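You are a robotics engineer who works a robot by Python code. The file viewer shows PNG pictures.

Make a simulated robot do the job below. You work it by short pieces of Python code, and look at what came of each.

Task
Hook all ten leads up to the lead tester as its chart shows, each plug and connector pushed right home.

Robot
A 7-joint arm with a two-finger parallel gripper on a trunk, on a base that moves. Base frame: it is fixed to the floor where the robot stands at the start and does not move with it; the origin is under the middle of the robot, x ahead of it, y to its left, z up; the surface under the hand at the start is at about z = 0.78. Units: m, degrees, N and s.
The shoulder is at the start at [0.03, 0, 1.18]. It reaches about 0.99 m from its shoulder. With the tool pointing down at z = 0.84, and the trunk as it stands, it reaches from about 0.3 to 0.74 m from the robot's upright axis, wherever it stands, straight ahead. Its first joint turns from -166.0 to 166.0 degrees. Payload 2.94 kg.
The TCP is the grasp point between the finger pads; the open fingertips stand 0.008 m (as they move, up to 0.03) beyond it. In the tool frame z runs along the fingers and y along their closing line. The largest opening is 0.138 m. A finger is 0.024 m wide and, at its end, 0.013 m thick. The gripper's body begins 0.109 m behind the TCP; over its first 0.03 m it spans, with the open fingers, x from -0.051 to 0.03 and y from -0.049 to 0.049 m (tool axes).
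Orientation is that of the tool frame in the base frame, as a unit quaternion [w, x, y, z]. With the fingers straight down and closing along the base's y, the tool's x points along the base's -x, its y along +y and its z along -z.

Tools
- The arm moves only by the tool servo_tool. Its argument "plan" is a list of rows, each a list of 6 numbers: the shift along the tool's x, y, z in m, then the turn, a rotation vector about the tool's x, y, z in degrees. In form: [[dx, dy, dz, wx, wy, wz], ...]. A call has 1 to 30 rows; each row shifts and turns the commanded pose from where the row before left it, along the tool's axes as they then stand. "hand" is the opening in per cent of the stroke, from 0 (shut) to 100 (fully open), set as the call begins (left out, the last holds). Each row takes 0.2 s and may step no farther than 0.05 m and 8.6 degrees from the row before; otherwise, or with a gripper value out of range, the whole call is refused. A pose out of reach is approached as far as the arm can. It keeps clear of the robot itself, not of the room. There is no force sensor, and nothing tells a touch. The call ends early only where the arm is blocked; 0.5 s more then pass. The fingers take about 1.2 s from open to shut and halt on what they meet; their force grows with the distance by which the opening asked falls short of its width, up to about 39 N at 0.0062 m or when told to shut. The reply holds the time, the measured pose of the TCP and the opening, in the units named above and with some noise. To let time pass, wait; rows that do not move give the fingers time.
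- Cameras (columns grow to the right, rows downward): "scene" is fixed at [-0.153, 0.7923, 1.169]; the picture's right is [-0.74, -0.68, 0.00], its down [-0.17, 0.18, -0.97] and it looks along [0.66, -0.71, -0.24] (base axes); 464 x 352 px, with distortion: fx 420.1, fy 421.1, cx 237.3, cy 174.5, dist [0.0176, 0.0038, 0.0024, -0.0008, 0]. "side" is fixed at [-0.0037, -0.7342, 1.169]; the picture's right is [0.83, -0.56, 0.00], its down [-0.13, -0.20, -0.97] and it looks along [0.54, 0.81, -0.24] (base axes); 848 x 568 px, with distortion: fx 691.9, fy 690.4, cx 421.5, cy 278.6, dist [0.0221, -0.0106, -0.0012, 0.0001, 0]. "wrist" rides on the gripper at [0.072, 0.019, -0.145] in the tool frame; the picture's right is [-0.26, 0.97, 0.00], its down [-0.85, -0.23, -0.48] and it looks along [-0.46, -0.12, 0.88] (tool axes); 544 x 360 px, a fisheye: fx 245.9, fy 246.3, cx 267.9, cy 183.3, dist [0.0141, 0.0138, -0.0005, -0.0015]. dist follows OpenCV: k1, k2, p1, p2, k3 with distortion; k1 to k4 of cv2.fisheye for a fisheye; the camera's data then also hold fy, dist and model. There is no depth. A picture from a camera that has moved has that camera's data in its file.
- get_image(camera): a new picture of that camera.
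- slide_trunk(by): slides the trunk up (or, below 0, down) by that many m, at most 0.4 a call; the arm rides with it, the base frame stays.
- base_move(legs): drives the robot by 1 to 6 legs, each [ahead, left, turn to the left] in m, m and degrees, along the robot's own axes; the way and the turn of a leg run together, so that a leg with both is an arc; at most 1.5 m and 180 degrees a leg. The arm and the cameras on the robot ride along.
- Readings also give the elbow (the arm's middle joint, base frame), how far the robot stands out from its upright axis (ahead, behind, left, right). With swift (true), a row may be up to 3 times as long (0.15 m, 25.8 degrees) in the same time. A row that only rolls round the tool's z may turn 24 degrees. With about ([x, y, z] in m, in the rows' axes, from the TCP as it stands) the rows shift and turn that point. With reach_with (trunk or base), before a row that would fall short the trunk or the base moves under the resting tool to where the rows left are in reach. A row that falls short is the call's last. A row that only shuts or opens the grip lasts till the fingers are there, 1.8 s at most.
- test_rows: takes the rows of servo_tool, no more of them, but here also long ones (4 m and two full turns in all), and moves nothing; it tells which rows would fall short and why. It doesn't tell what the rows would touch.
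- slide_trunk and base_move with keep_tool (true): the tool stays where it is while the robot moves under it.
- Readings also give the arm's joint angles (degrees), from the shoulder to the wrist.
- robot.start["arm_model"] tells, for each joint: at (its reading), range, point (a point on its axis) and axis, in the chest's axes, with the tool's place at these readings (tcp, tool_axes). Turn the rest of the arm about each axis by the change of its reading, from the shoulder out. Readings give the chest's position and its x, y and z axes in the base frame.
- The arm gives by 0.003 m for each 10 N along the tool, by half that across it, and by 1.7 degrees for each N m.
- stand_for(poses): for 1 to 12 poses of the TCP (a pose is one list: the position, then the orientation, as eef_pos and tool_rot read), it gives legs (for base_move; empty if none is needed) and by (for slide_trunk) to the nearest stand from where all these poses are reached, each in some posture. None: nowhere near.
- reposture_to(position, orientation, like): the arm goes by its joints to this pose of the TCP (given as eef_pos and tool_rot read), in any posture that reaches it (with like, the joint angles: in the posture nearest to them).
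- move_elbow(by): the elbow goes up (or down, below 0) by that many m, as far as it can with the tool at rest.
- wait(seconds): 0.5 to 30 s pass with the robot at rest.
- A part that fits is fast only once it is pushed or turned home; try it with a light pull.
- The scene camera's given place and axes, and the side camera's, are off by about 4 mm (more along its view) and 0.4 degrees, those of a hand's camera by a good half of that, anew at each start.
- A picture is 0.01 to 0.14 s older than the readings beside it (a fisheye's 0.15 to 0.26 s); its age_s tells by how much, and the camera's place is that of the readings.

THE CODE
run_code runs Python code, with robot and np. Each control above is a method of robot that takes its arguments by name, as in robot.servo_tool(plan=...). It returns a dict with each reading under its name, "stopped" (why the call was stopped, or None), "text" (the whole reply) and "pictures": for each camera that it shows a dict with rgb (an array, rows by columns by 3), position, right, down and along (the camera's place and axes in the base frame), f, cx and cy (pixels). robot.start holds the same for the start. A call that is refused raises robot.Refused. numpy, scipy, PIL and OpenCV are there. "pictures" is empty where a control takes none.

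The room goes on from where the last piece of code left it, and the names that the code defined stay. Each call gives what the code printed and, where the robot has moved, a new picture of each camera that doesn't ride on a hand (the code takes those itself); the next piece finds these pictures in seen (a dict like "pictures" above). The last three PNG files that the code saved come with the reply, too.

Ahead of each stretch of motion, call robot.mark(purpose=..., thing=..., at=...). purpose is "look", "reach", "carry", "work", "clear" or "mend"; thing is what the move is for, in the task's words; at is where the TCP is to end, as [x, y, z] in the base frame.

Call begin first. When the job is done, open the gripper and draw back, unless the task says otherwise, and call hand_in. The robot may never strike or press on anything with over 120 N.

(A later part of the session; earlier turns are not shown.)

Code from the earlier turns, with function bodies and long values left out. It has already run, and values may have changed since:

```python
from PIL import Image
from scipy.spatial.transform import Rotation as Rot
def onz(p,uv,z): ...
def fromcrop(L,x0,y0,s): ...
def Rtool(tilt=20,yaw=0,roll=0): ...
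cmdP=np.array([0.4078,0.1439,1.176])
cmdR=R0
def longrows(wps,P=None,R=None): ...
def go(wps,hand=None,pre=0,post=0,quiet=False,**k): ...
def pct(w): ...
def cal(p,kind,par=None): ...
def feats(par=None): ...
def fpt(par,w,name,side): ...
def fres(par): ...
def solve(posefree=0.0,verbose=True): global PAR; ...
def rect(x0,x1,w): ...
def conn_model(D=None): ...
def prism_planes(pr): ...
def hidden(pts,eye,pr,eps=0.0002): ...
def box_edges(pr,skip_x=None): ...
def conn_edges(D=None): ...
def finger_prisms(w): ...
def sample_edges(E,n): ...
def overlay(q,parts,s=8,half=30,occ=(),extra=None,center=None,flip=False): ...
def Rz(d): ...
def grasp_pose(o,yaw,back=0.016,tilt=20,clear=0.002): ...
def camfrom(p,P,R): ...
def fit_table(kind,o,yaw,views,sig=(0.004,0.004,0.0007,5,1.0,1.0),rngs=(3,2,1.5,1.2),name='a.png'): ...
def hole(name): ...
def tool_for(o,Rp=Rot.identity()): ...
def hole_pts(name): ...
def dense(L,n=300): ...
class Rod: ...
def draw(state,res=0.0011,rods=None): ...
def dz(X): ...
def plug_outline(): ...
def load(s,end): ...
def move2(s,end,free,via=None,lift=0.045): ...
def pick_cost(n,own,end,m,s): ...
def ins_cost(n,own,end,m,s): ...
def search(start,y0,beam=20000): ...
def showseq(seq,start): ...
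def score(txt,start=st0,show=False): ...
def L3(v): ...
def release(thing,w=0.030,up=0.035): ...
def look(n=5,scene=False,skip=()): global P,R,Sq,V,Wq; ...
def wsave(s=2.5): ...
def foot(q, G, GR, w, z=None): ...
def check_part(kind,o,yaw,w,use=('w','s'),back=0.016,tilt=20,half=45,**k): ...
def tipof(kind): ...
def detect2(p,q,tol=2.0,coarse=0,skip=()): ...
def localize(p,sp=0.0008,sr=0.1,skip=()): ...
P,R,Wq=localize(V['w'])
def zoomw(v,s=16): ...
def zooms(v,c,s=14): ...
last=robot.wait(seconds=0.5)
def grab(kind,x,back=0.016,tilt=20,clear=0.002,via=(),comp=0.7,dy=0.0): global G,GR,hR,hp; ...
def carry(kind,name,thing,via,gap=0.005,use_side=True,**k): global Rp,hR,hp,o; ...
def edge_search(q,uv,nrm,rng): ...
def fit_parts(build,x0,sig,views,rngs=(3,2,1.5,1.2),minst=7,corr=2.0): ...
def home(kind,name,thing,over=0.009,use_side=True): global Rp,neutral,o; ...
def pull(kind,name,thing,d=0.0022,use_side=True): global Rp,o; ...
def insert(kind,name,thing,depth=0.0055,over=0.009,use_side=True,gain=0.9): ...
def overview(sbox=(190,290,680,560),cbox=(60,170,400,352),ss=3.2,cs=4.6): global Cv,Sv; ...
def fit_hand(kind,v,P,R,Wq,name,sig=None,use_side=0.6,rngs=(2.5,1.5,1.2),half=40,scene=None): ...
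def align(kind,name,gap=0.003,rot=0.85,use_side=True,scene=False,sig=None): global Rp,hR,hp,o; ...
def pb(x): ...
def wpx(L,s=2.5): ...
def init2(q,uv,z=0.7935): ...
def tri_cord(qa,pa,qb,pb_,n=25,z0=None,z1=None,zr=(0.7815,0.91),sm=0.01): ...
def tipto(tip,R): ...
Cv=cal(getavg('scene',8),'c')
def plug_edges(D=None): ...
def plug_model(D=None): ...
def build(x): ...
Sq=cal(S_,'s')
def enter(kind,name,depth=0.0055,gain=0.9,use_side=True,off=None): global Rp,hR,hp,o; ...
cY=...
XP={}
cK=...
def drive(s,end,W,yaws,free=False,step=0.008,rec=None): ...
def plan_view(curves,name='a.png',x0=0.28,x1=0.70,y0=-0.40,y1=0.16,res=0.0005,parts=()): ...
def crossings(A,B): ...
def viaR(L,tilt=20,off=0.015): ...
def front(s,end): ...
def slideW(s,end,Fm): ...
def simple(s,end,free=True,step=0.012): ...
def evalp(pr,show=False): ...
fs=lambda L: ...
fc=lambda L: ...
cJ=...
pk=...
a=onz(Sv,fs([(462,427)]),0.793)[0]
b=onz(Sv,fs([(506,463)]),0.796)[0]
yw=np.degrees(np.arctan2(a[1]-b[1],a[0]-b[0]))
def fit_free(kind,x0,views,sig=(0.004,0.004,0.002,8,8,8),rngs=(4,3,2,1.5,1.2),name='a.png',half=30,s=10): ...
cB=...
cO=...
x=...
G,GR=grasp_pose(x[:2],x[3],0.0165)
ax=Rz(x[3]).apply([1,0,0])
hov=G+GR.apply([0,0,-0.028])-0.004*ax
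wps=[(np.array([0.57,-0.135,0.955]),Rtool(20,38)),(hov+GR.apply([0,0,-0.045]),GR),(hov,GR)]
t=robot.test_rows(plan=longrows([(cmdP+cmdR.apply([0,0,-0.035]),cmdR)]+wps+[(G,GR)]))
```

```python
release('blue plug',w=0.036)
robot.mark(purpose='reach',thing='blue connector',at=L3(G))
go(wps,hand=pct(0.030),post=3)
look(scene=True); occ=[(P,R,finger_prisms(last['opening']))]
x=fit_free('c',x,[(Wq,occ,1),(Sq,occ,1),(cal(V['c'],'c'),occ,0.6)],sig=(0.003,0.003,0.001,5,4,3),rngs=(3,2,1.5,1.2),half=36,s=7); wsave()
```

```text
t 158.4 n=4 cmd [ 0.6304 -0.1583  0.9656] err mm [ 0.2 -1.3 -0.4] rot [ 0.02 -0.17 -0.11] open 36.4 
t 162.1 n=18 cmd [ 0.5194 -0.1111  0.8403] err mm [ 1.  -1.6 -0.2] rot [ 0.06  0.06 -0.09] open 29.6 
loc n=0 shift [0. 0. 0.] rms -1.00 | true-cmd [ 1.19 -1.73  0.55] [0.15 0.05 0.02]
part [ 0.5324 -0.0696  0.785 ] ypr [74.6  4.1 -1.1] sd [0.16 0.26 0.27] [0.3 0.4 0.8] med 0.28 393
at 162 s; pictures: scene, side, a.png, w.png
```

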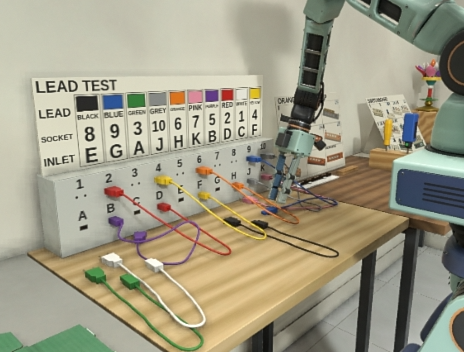

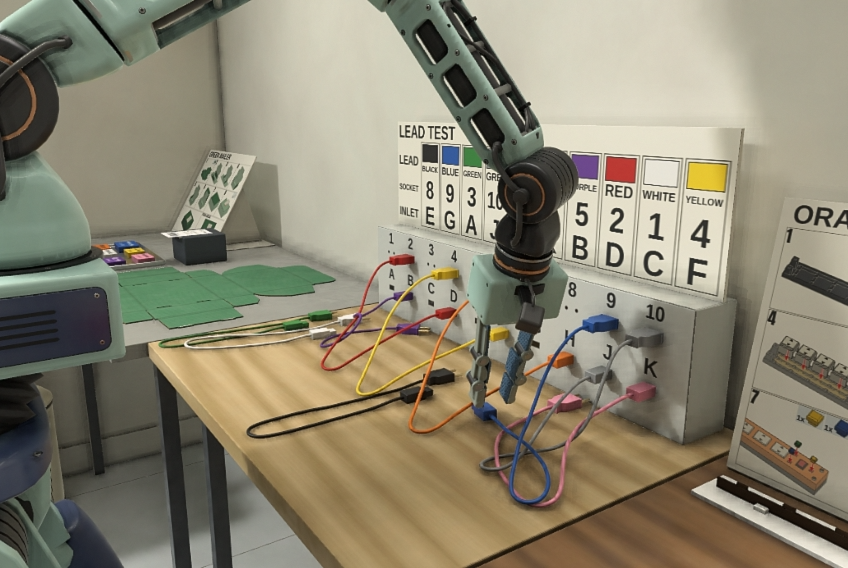

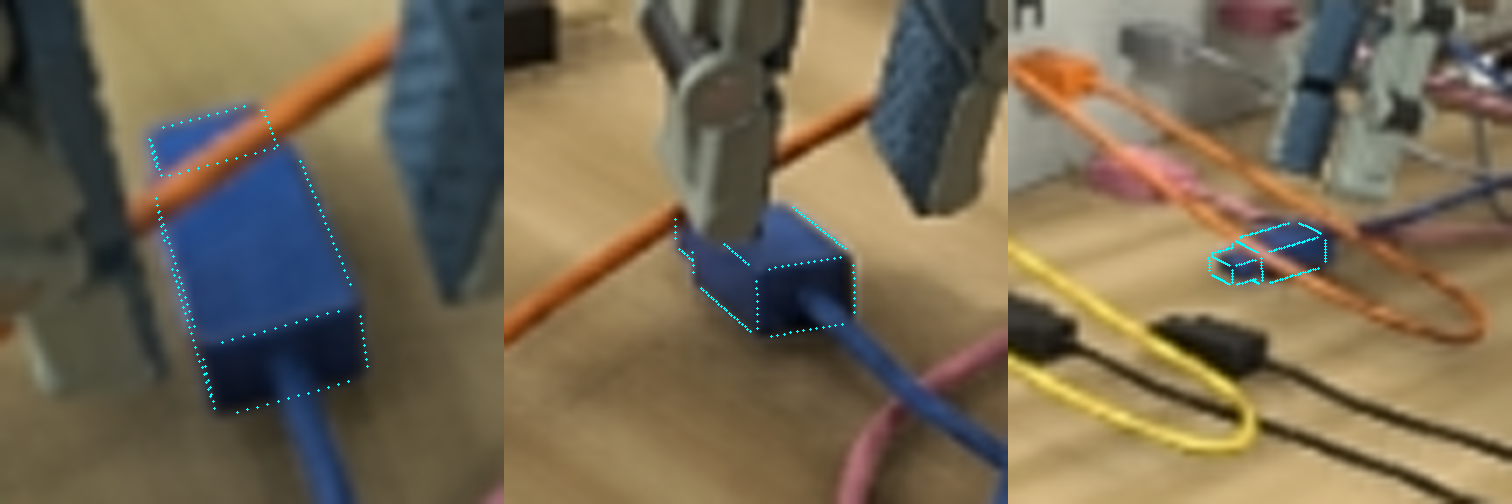

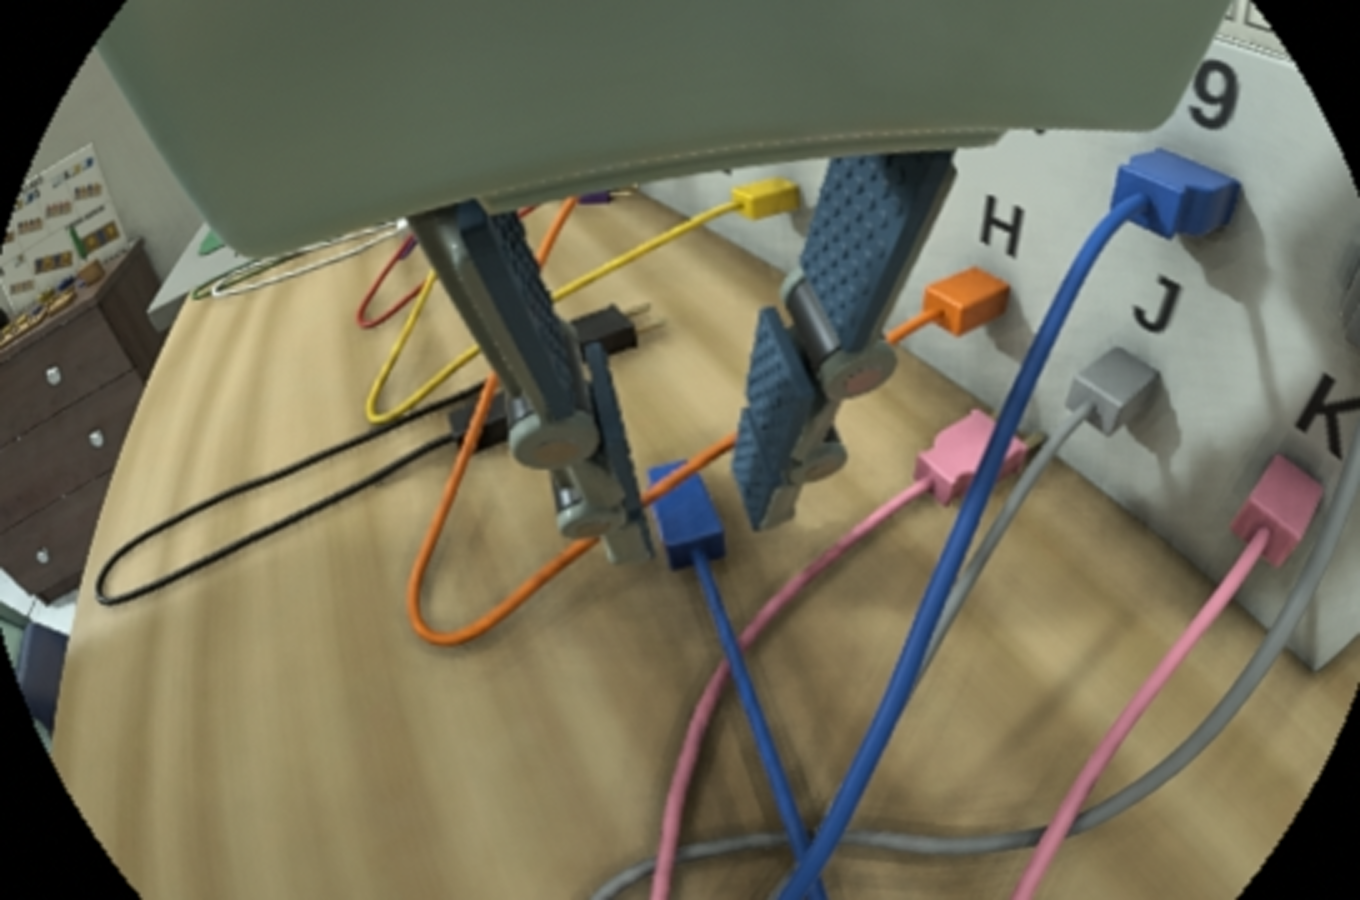

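```python
x[:2]=[0.532,-0.0703]; x[2]=0.7858
G,GR=grasp_pose(x[:2],x[3],0.0165); ax=Rz(x[3]).apply([1,0,0])
grab('c',x,back=0.0165,via=[(G-0.024*ax+[0,0,0.009],GR)])
hR=(Rot.from_euler('y',3.5,degrees=True).inv()*Rtool(20)).inv()
print('opening',last['opening'],(R*hR).as_euler('ZYX',degrees=True)); wsave()
occ=[(P,R,finger_prisms(last['opening']))]
xh=fit_free('c',x,[(Wq,occ,1),(Sq,occ,0.6)],sig=(0.002,0.002,0.001,2,4,1),rngs=(3,2,1.5,1.2),half=40,s=8)
```

```text
t 163.2 n=4 cmd [ 0.5241 -0.0948  0.8136] err mm [-0.4 -1.6  0.7] rot [0.06 0.06 0.03] open 29.0 
t 164.2 n=1 cmd [ 0.5241 -0.0948  0.8136] err mm [-0.7 -1.9  0.9] rot [0.06 0.06 0.03] open 20.5 
loc n=0 shift [0. 0. 0.] rms -1.00 | true-cmd [ 0.31 -0.16  0.43] [0.09 0.06 0.14]
hp [-0.0145  0.      0.0354]
opening 0.0205 [74.7751  3.4275  0.082 ]
part [ 0.5316 -0.07    0.7858] ypr [74.6  3.6 -1.1] sd [0.33 0.62 0.64] [0.6 0.8 1. ] med 0.23 82
at 164 s; pictures: scene, side, w.png, a.png
```

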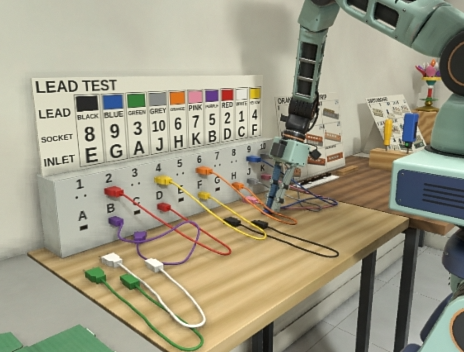

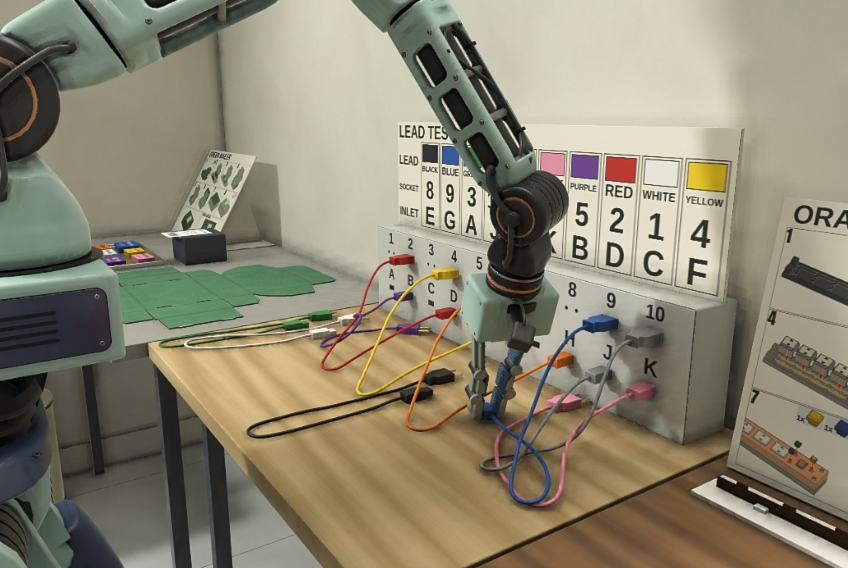

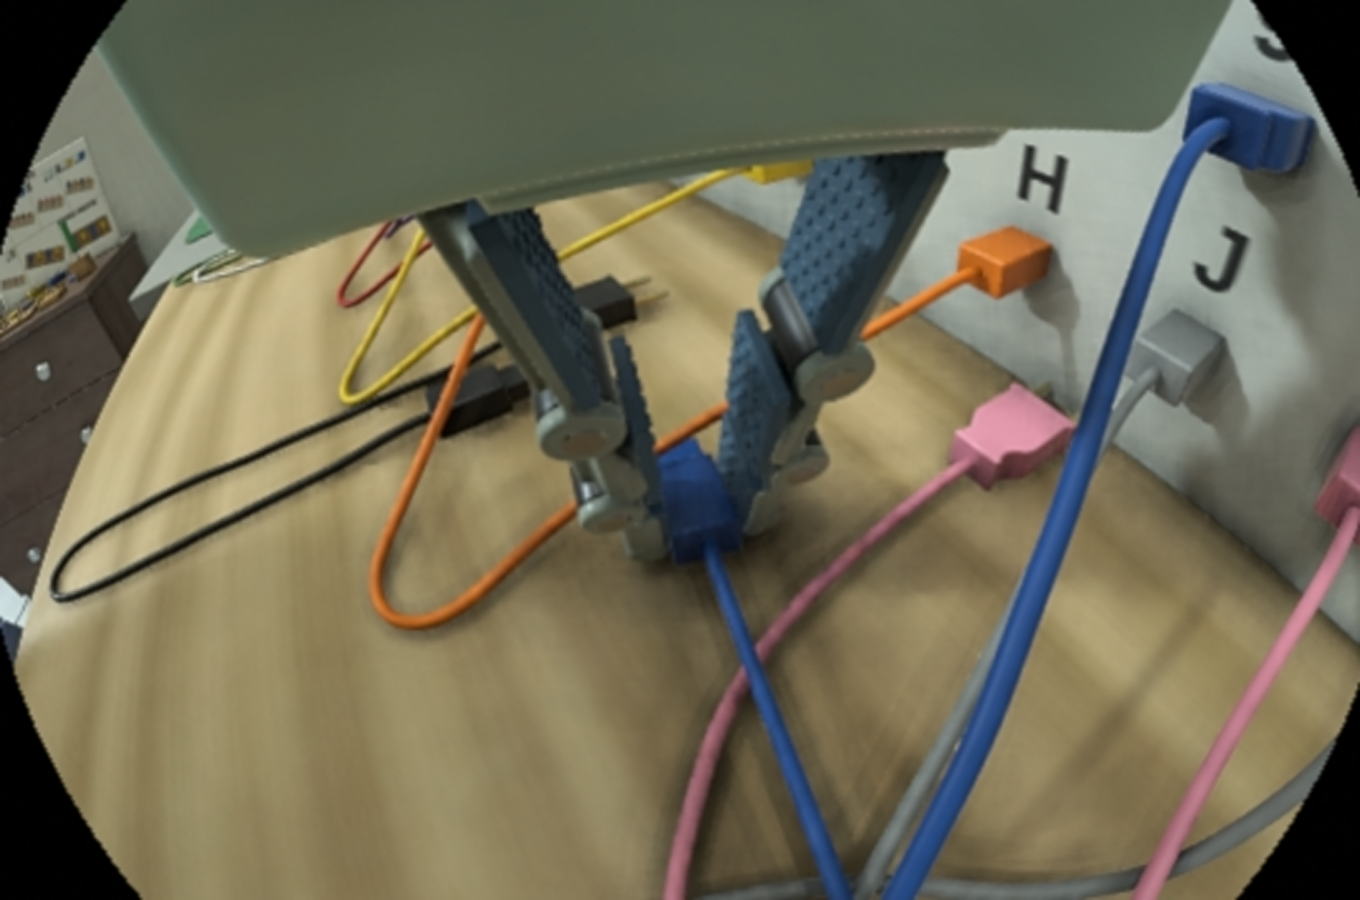

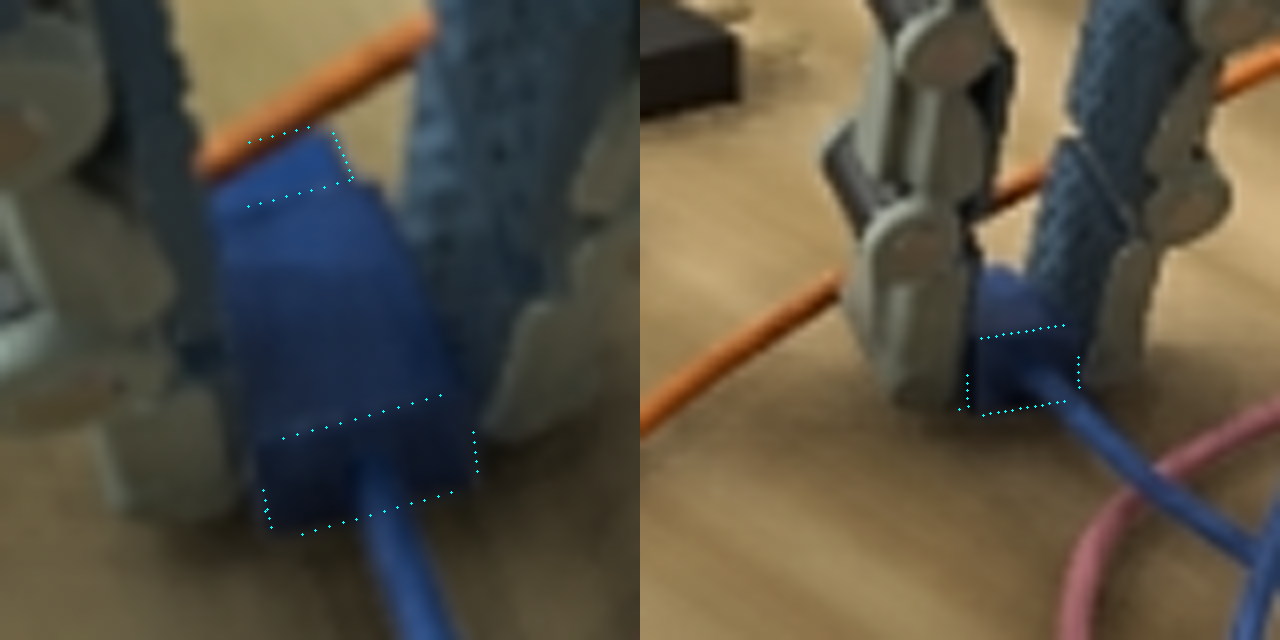

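```python
def viaT(L): return [(tipto(p,Rtool(t,y)),Rtool(t,y)) for p,t,y in L]
carry('c','G','blue connector',via=lambda Tp,TR:[w+(b,) for w,b in zip(viaT([((0.514,-0.127,0.795),20,58),((0.518,-0.122,0.845),21,40),((0.575,-0.04,0.848),23,8)]),(0.01,0.02,0.03))]+[(Tp-[0.04,0,0],TR)],vmax=0.035)
```

```text
t 168.1 n=19 cmd [ 0.6252 -0.0232  0.8608] err mm [-0.8 -1.5 -0.4] rot [-0.34  0.07 -0.07] open 19.7 
loc n=6 shift [-0.23  0.71 -1.5 ] rms 0.05 | true-cmd [-1.84 -0.29 -0.53] [-0.32  0.02 -0.12]
  inhand change [ 0.29 -0.08  0.12] [-0.07  1.13  0.02] med 0.52 90 | tip-hole [-6.56 -0.63 -0.83] ypr [-0.21  1.14 -0.3 ] | rigid [-6.84 -0.52 -0.54]
at 168 s; pictures: scene, side, a.png, w.png
```

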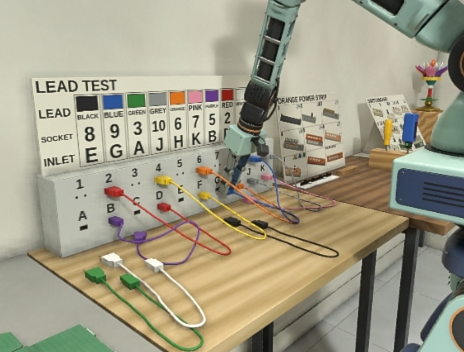

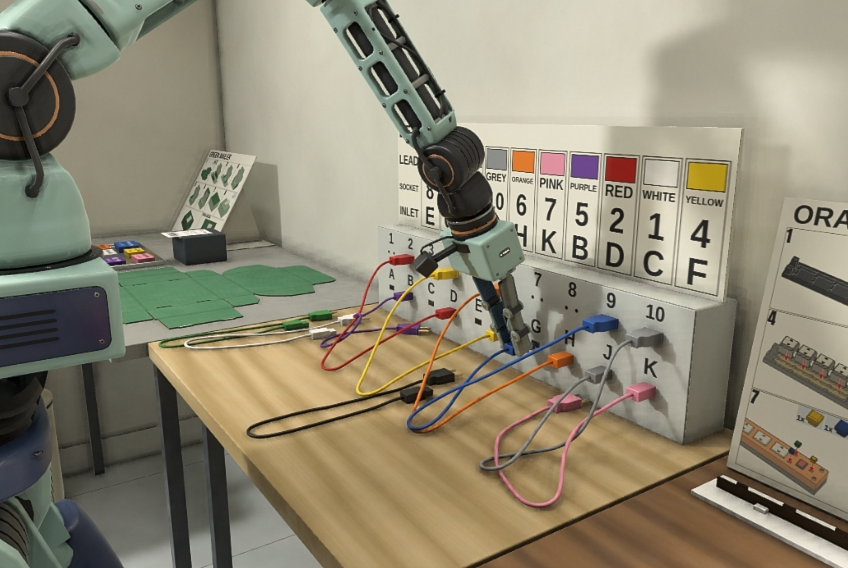

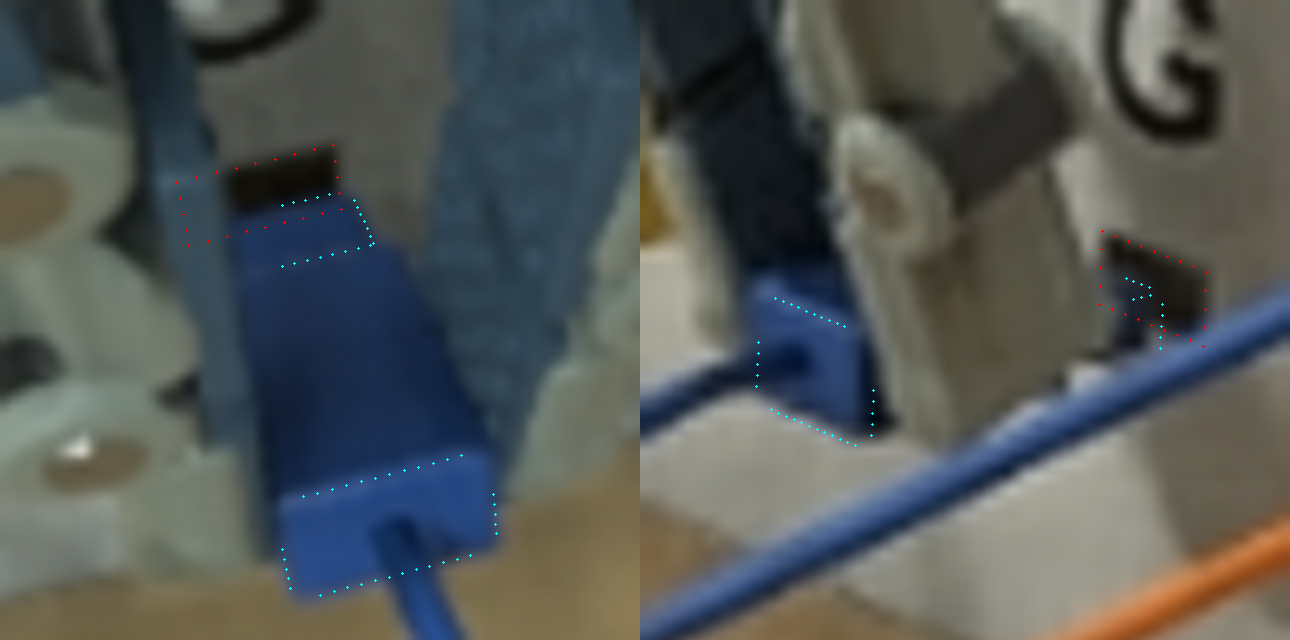

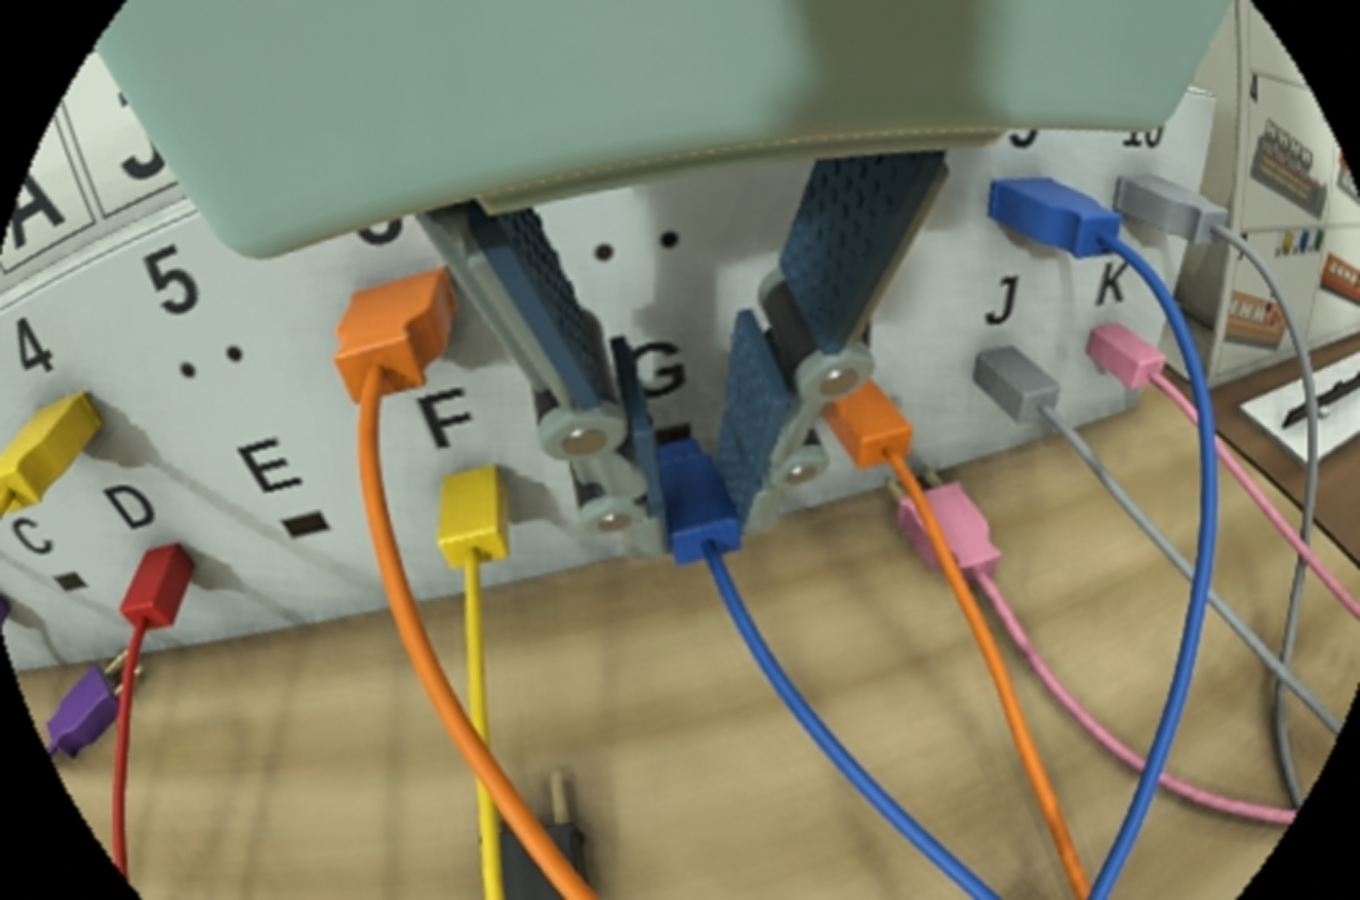

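```python
o,Rp=fit_hand('c',V,P,R,Wq,'G',sig=(0.002,0.0002,0.001,0.5,5,0.5),rngs=(4,3,2,1.5,1.2),use_side=1.0)
```

```text
inhand change [-1.18  0.02  1.36] [-0.24  2.83  0.  ] med 0.20 92 | tip-hole [-8.05 -0.59 -0.21] ypr [-0.38  2.84 -0.32] | rigid [-6.84 -0.52 -0.54]
at 168 s; pictures: a.png
```

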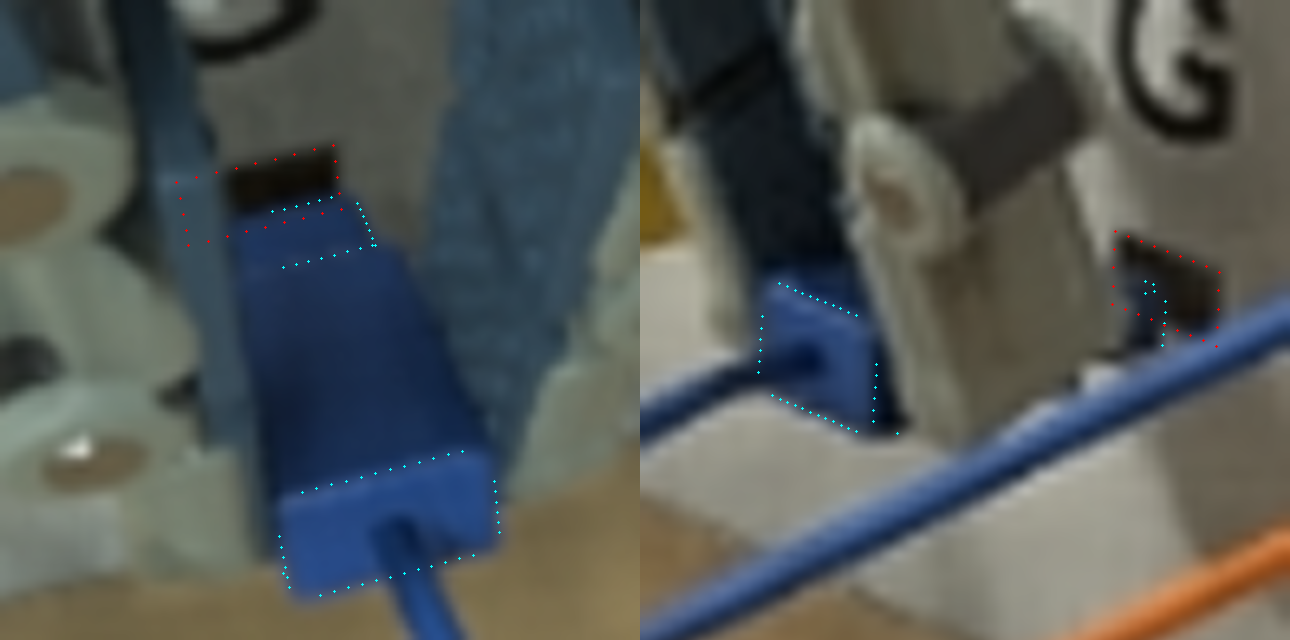

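```python
robot.mark(purpose='work',thing='push the blue connector into inlet G',at=L3(tool_for(hole('G'))[0]))
align('c','G',gap=0.004,rot=0.75,use_side=1.0)
e=(tipof('c')-hole('G'))*1000
if abs(e[1])<1.2 and abs(e[2])<1.2: ok=insert('c','G','blue connector',gain=0.75); print(ok)
```

```text
t 169.4 n=6 cmd [ 0.6283 -0.0229  0.8594] err mm [ 1.1 -0.1 -0.6] rot [ 0.06 -0.02  0.02] open 19.7 
loc n=6 shift [-0.92 -1.14 -0.2 ] rms 0.05 | true-cmd [-0.61 -0.1  -0.69] [-0.05 -0.14  0.12]
  inhand change [-0.04  0.    0.09] [-0.15 -0.06  0.01] med 0.22 95 | tip-hole [-2.76  0.42 -0.15] ypr [0.02 0.5  0.2 ] | rigid [-2.71  0.47 -0.26]
t 171.1 n=8 cmd [ 0.6366 -0.0231  0.8592] err mm [-1.3 -0.  -1.4] rot [ 0.06 -0.02  0.02] open 19.7 
loc n=6 shift [-0.64 -1.44 -0.41] rms 0.06 | true-cmd [-2.18 -0.34 -0.97] [-0.05 -0.05  0.17]
  inhand change [-0.02 -0.    0.02] [ 0.    0.12 -0.01] med 0.17 76 | tip-hole [ 3.88  0.02 -0.7 ] ypr [0.07 0.71 0.19] | rigid [ 3.89  0.03 -0.68]
t 172.6 n=7 cmd [ 0.6523 -0.0231  0.8592] err mm [-8.9  0.6 -0.4] rot [0.03 0.56 0.13] open 19.7 
loc n=6 shift [-1.92 -0.85 -0.32] rms 0.05 | true-cmd [-8.82 -0.23 -0.47] [-0.01  0.68 -0.04]
  inhand change [-0.08  0.01  0.  ] [-0.    0.15 -0.01] med 0.16 72 | tip-hole [12.6   0.01 -0.73] ypr [-0.14  1.47  0.22] | rigid [12.69 -0.01 -0.67]
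pressed: gap 0.20
t 173.9 n=6 cmd [ 0.6413 -0.0231  0.8592] err mm [ 1.7  0.6 -0.8] rot [-0.05 -0.02 -0.01] open 19.7 
loc n=6 shift [-0.24 -0.5  -1.1 ] rms 0.05 | true-cmd [ 2.11 -0.37 -0.97] [ 0.03 -0.15  0.14]
  inhand change [-0.09  0.02  0.  ] [-0.01  0.17 -0.01] med 0.15 70 | tip-hole [12.87  0.02 -0.67] ypr [0.02 0.66 0.27] | rigid [12.96  0.01 -0.61]
pulled: gap -0.07 moved back 0.09
True
at 174 s; pictures: scene, side, a.png, w.png
```

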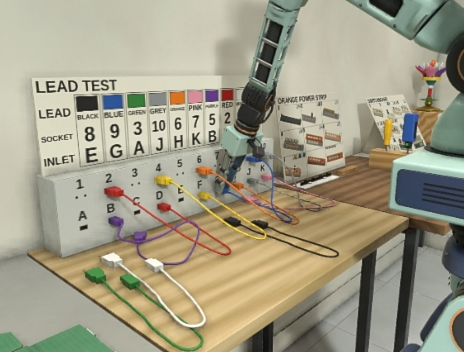

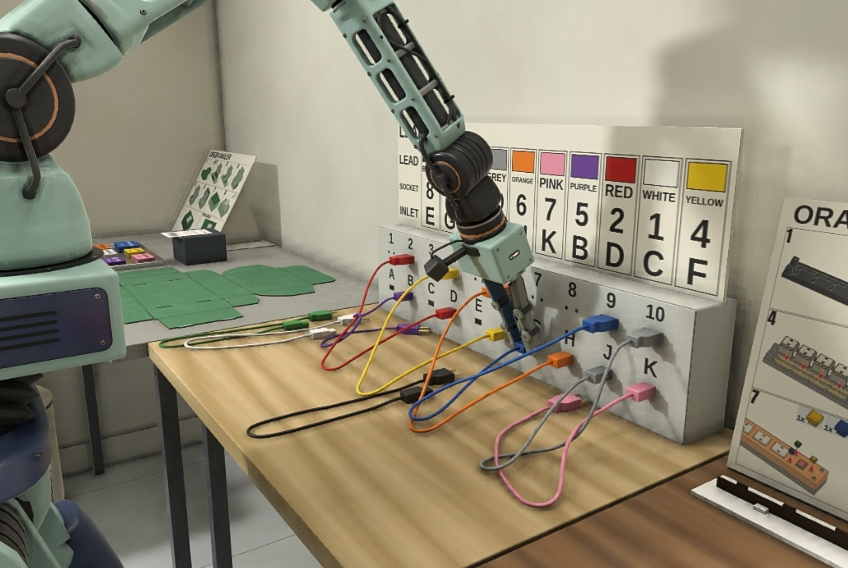

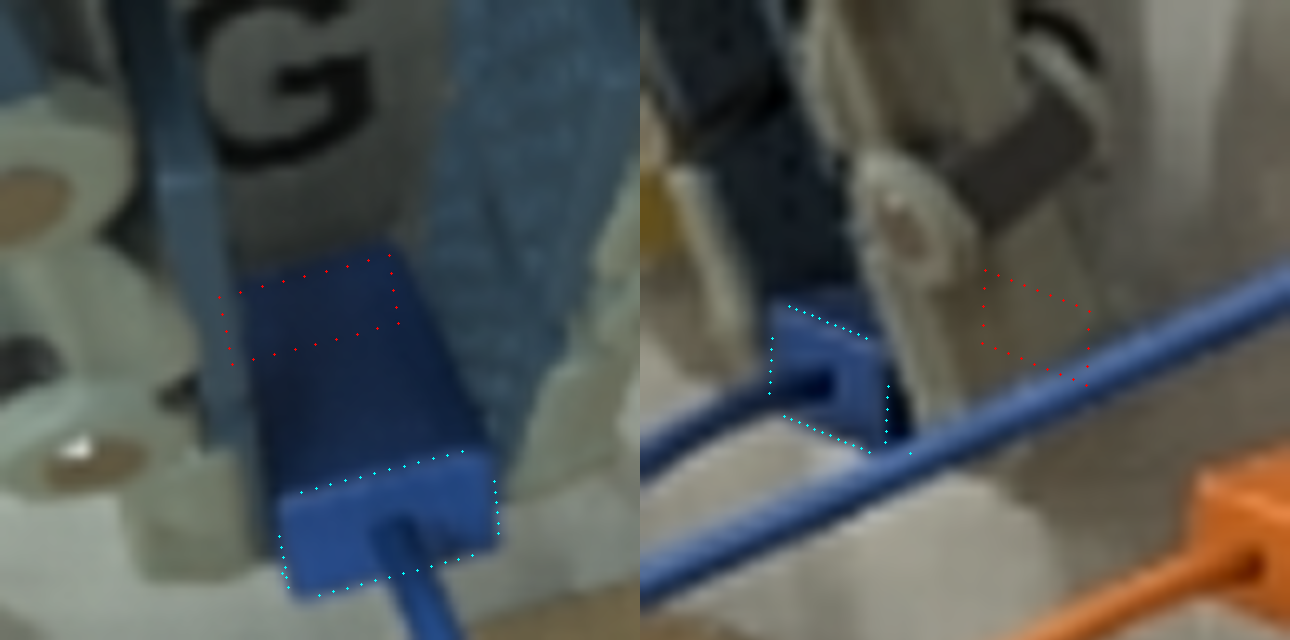

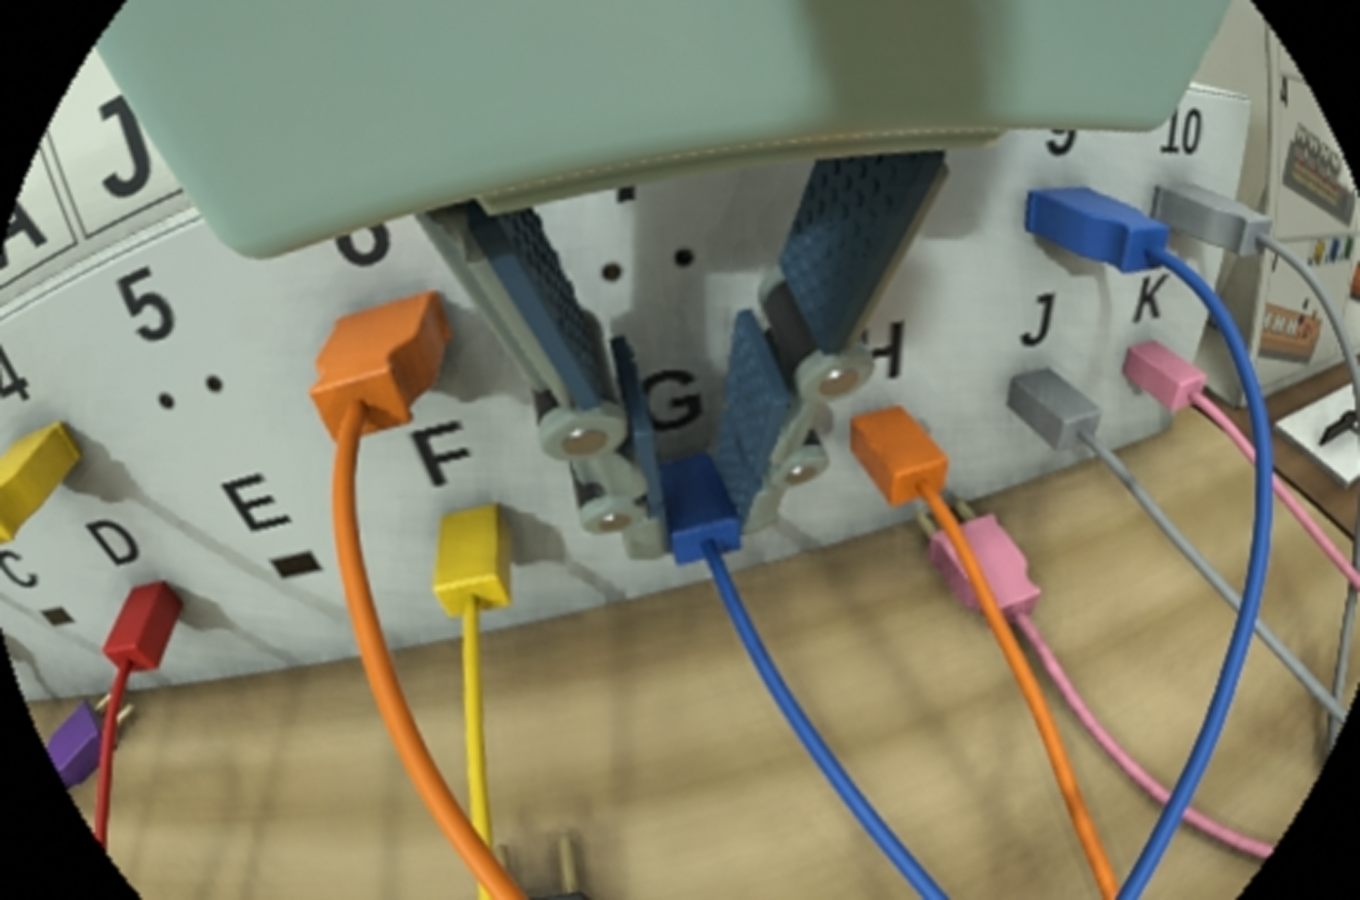

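```python
look(scene=True)
overview(sbox=(380,300,700,520),cbox=(200,140,360,245),ss=4.6,cs=9)
XP['pink.p']=fit_table('p',XP['pink.p'][:2],XP['pink.p'][3],[(Sv,[],1),(Wq,[],1)],name=None)
```

```text
loc n=6 shift [-0.23 -0.5  -1.1 ] rms 0.05 | true-cmd [ 2.12 -0.37 -0.97] [ 0.03 -0.15  0.14]
part [ 0.6516 -0.1232  0.7861] yaw,pitch,roll [-1.5 -0.5 -0.5] med 0.16 180
at 174 s; pictures: b.png, c.png
```

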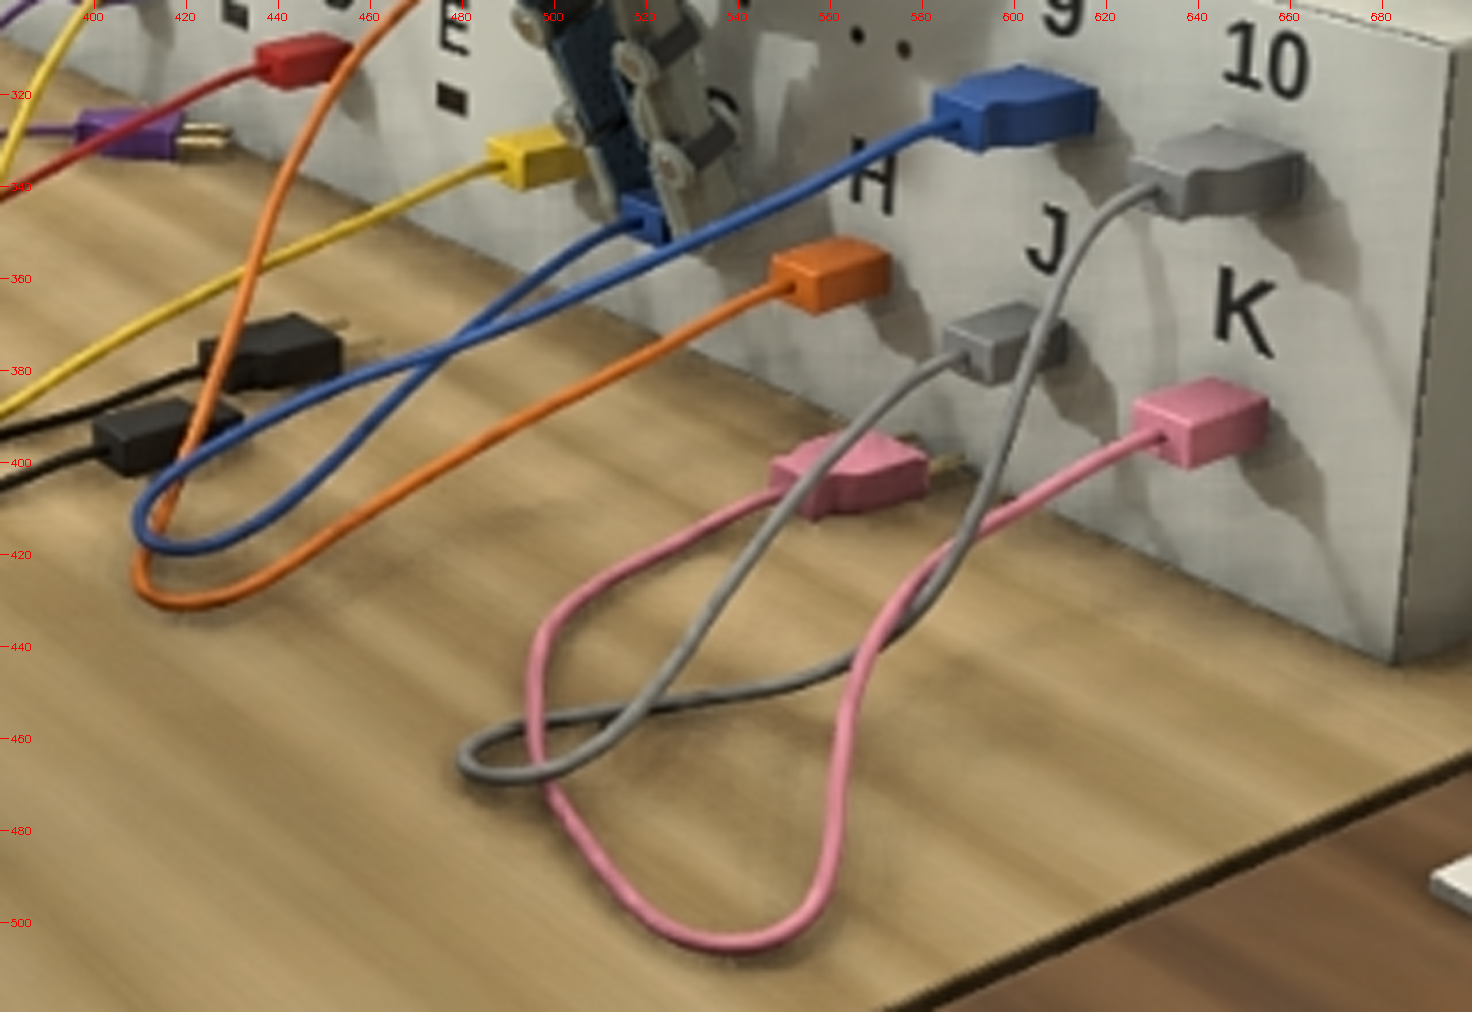

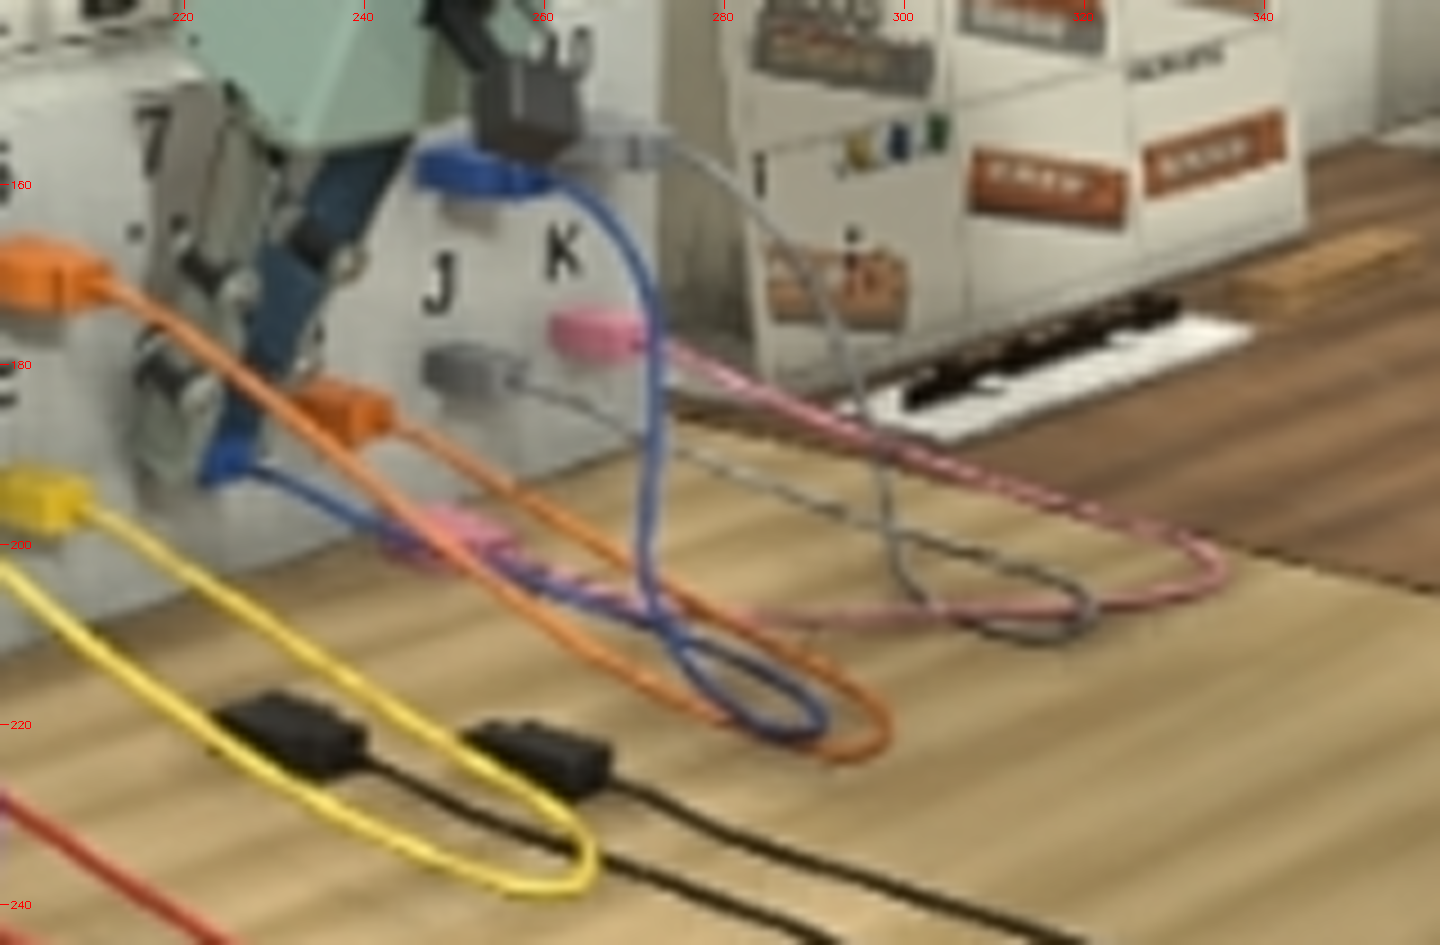

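```python
fs=lambda L:fromcrop(L,380,300,4.6); fc=lambda L:fromcrop(L,200,140,9)
cB=tri_cord(Sv,fs([(955,123),(900,142),(830,177),(750,215),(660,255),(560,298),(460,343),(370,373),(290,403),(220,440),(165,480),(140,515),(152,542),(190,549),(240,533),(300,487),(360,435),(420,372),(480,318),(540,272),(595,238),(640,222)]),
  Cv,fc([(550,182),(590,205),(625,245),(648,300),(657,380),(655,460),(648,530),(650,590),(675,650),(712,700),(750,728),(795,737),(820,722),(800,693),(750,662),(690,635),(620,605),(530,578),(440,552),(370,525),(300,487),(245,468)]),n=32,z0=0.9035,z1=0.8335)
cO=tri_cord(Sv,fs([(790,287),(720,318),(630,365),(530,413),(430,470),(340,528),(275,573),(225,598),(180,604),(148,594),(138,565),(158,525),(190,445),(225,350),(255,255),(290,170),(330,85),(375,30),(410,3)]),
  Cv,fc([(392,424),(450,450),(530,497),(620,555),(710,608),(790,652),(860,695),(887,728),(875,752),(835,757),(770,737),(680,695),(590,645),(500,580),(410,510),(320,438),(230,370),(160,315),(110,288)]),n=26,z0=0.8335)
print(np.round(cB,3)); print(np.round(cO[:14],3))
pkfull=np.vstack([cK[:0],pk])
plan_view([(cB,(30,60,200)),(cO,(240,130,40)),(cJ,(110,110,110)),(pk,(255,130,170)),(cY,(220,200,0))],parts=[(XP['pink.p'],XP['pink.p'][3],'p',(255,130,170)),(XP['black.p'],XP['black.p'][3],'p',(0,0,0)),(XP['black.c'],XP['black.c'][3],'c',(0,0,0))],y0=-0.3,y1=0.22);
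```

```text
[[ 0.628 -0.161  0.904]
 [ 0.612 -0.159  0.902]
 [ 0.599 -0.156  0.898]
 [ 0.587 -0.151  0.892]
 [ 0.576 -0.146  0.887]
 [ 0.566 -0.139  0.881]
 [ 0.557 -0.131  0.874]
 [ 0.549 -0.123  0.868]
 [ 0.541 -0.113  0.861]
 [ 0.534 -0.103  0.853]
 [ 0.525 -0.093  0.846]
 [ 0.519 -0.082  0.838]
 [ 0.51  -0.071  0.831]
 [ 0.502 -0.06   0.825]
 [ 0.493 -0.05   0.818]
 [ 0.483 -0.042  0.812]
 [ 0.471 -0.037  0.805]
 [ 0.46  -0.033  0.798]
 [ 0.445 -0.035  0.792]
 [ 0.436 -0.055  0.788]
 [ 0.445 -0.066  0.79 ]
 [ 0.458 -0.069  0.793]
 [ 0.473 -0.067  0.798]
 [ 0.489 -0.063  0.802]
 [ 0.506 -0.058  0.807]
 [ 0.524 -0.05   0.811]
 [ 0.543 -0.042  0.815]
 [ 0.563 -0.034  0.819]
 [ 0.583 -0.028  0.823]
 [ 0.6   -0.027  0.828]
 [ 0.619 -0.024  0.832]
 [ 0.638 -0.025  0.834]]
[[ 0.637 -0.092  0.834]
 [ 0.617 -0.092  0.831]
 [ 0.597 -0.092  0.827]
 [ 0.58  -0.091  0.823]
 [ 0.562 -0.09   0.819]
 [ 0.545 -0.088  0.815]
 [ 0.529 -0.086  0.81 ]
 [ 0.512 -0.086  0.806]
 [ 0.495 -0.087  0.801]
 [ 0.478 -0.088  0.797]
 [ 0.462 -0.089  0.792]
 [ 0.446 -0.09   0.788]
 [ 0.433 -0.085  0.784]
 [ 0.423 -0.072  0.783]]
at 174 s; pictures: a.png
```

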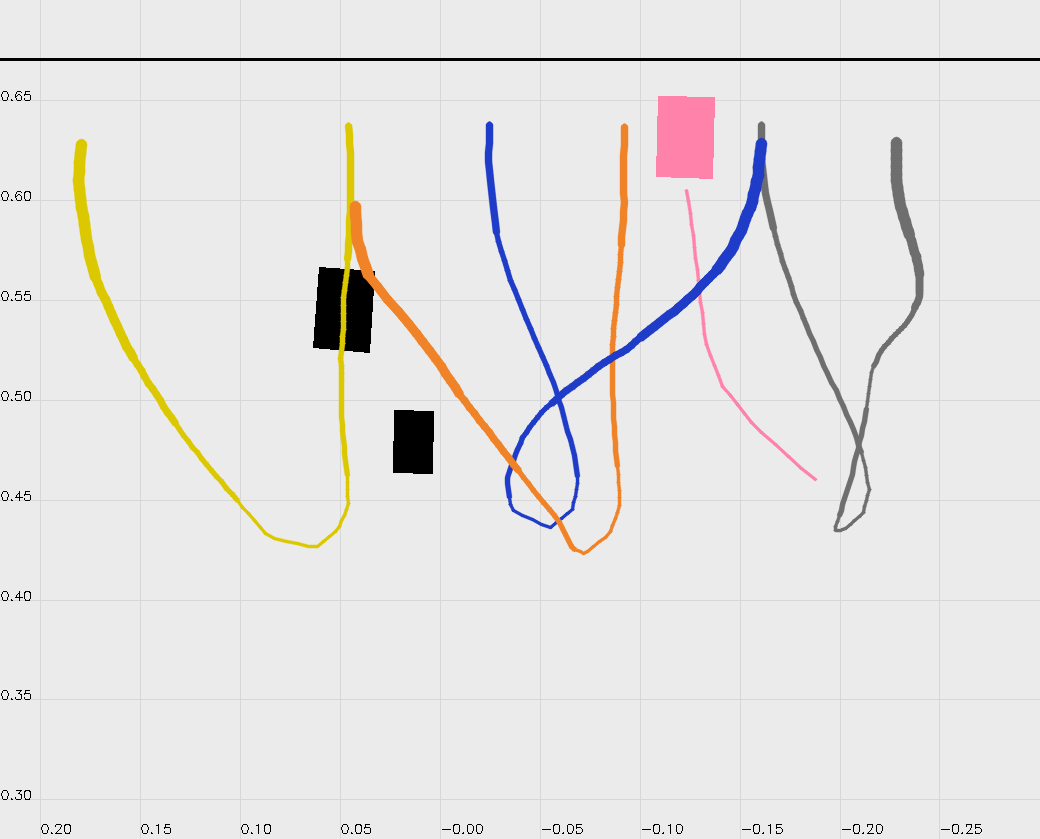

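```python
x=XP['pink.p']; G,GR=grasp_pose(x[:2],x[3],0.0165,38,0.0017); print(G)
release('blue connector',w=0.034)
robot.mark(purpose='reach',thing='pink plug',at=L3(G))
go([w+(b,) for w,b in zip(viaT([((0.628,-0.07,0.868),26,0),((0.622,-0.1255,0.852),30,-1),((0.616,-0.1245,0.803),38,-1.5)]),(0.03,0.012,0.01))],hand=pct(0.0345),post=3,vmax=0.025)
look(); x=check_part('p',x[:2],x[3],0.034,back=0.0165,tilt=38); wsave()
```

```text
[ 0.6168 -0.1223  0.8125]
t 175.3 n=4 cmd [ 0.6262 -0.0233  0.8907] err mm [-0.8  0.1  0.7] rot [ 0.03 -0.14  0.13] open 34.0 
t 177.6 n=11 cmd [ 0.5977 -0.124   0.8264] err mm [-0.9 -0.4  0.8] rot [-0.28 -0.06  0.19] open 33.4 
loc n=1 shift [-0.17  0.   -0.74] rms 0.02 | true-cmd [-0.09  0.5   0.57] [-0.38  0.07  0.09]
part [ 0.6532 -0.1223  0.7858] yaw,pitch,roll [-2.3 -1.1 -0.1] med 0.20 128
at 178 s; pictures: scene, side, a.png, w.png
```

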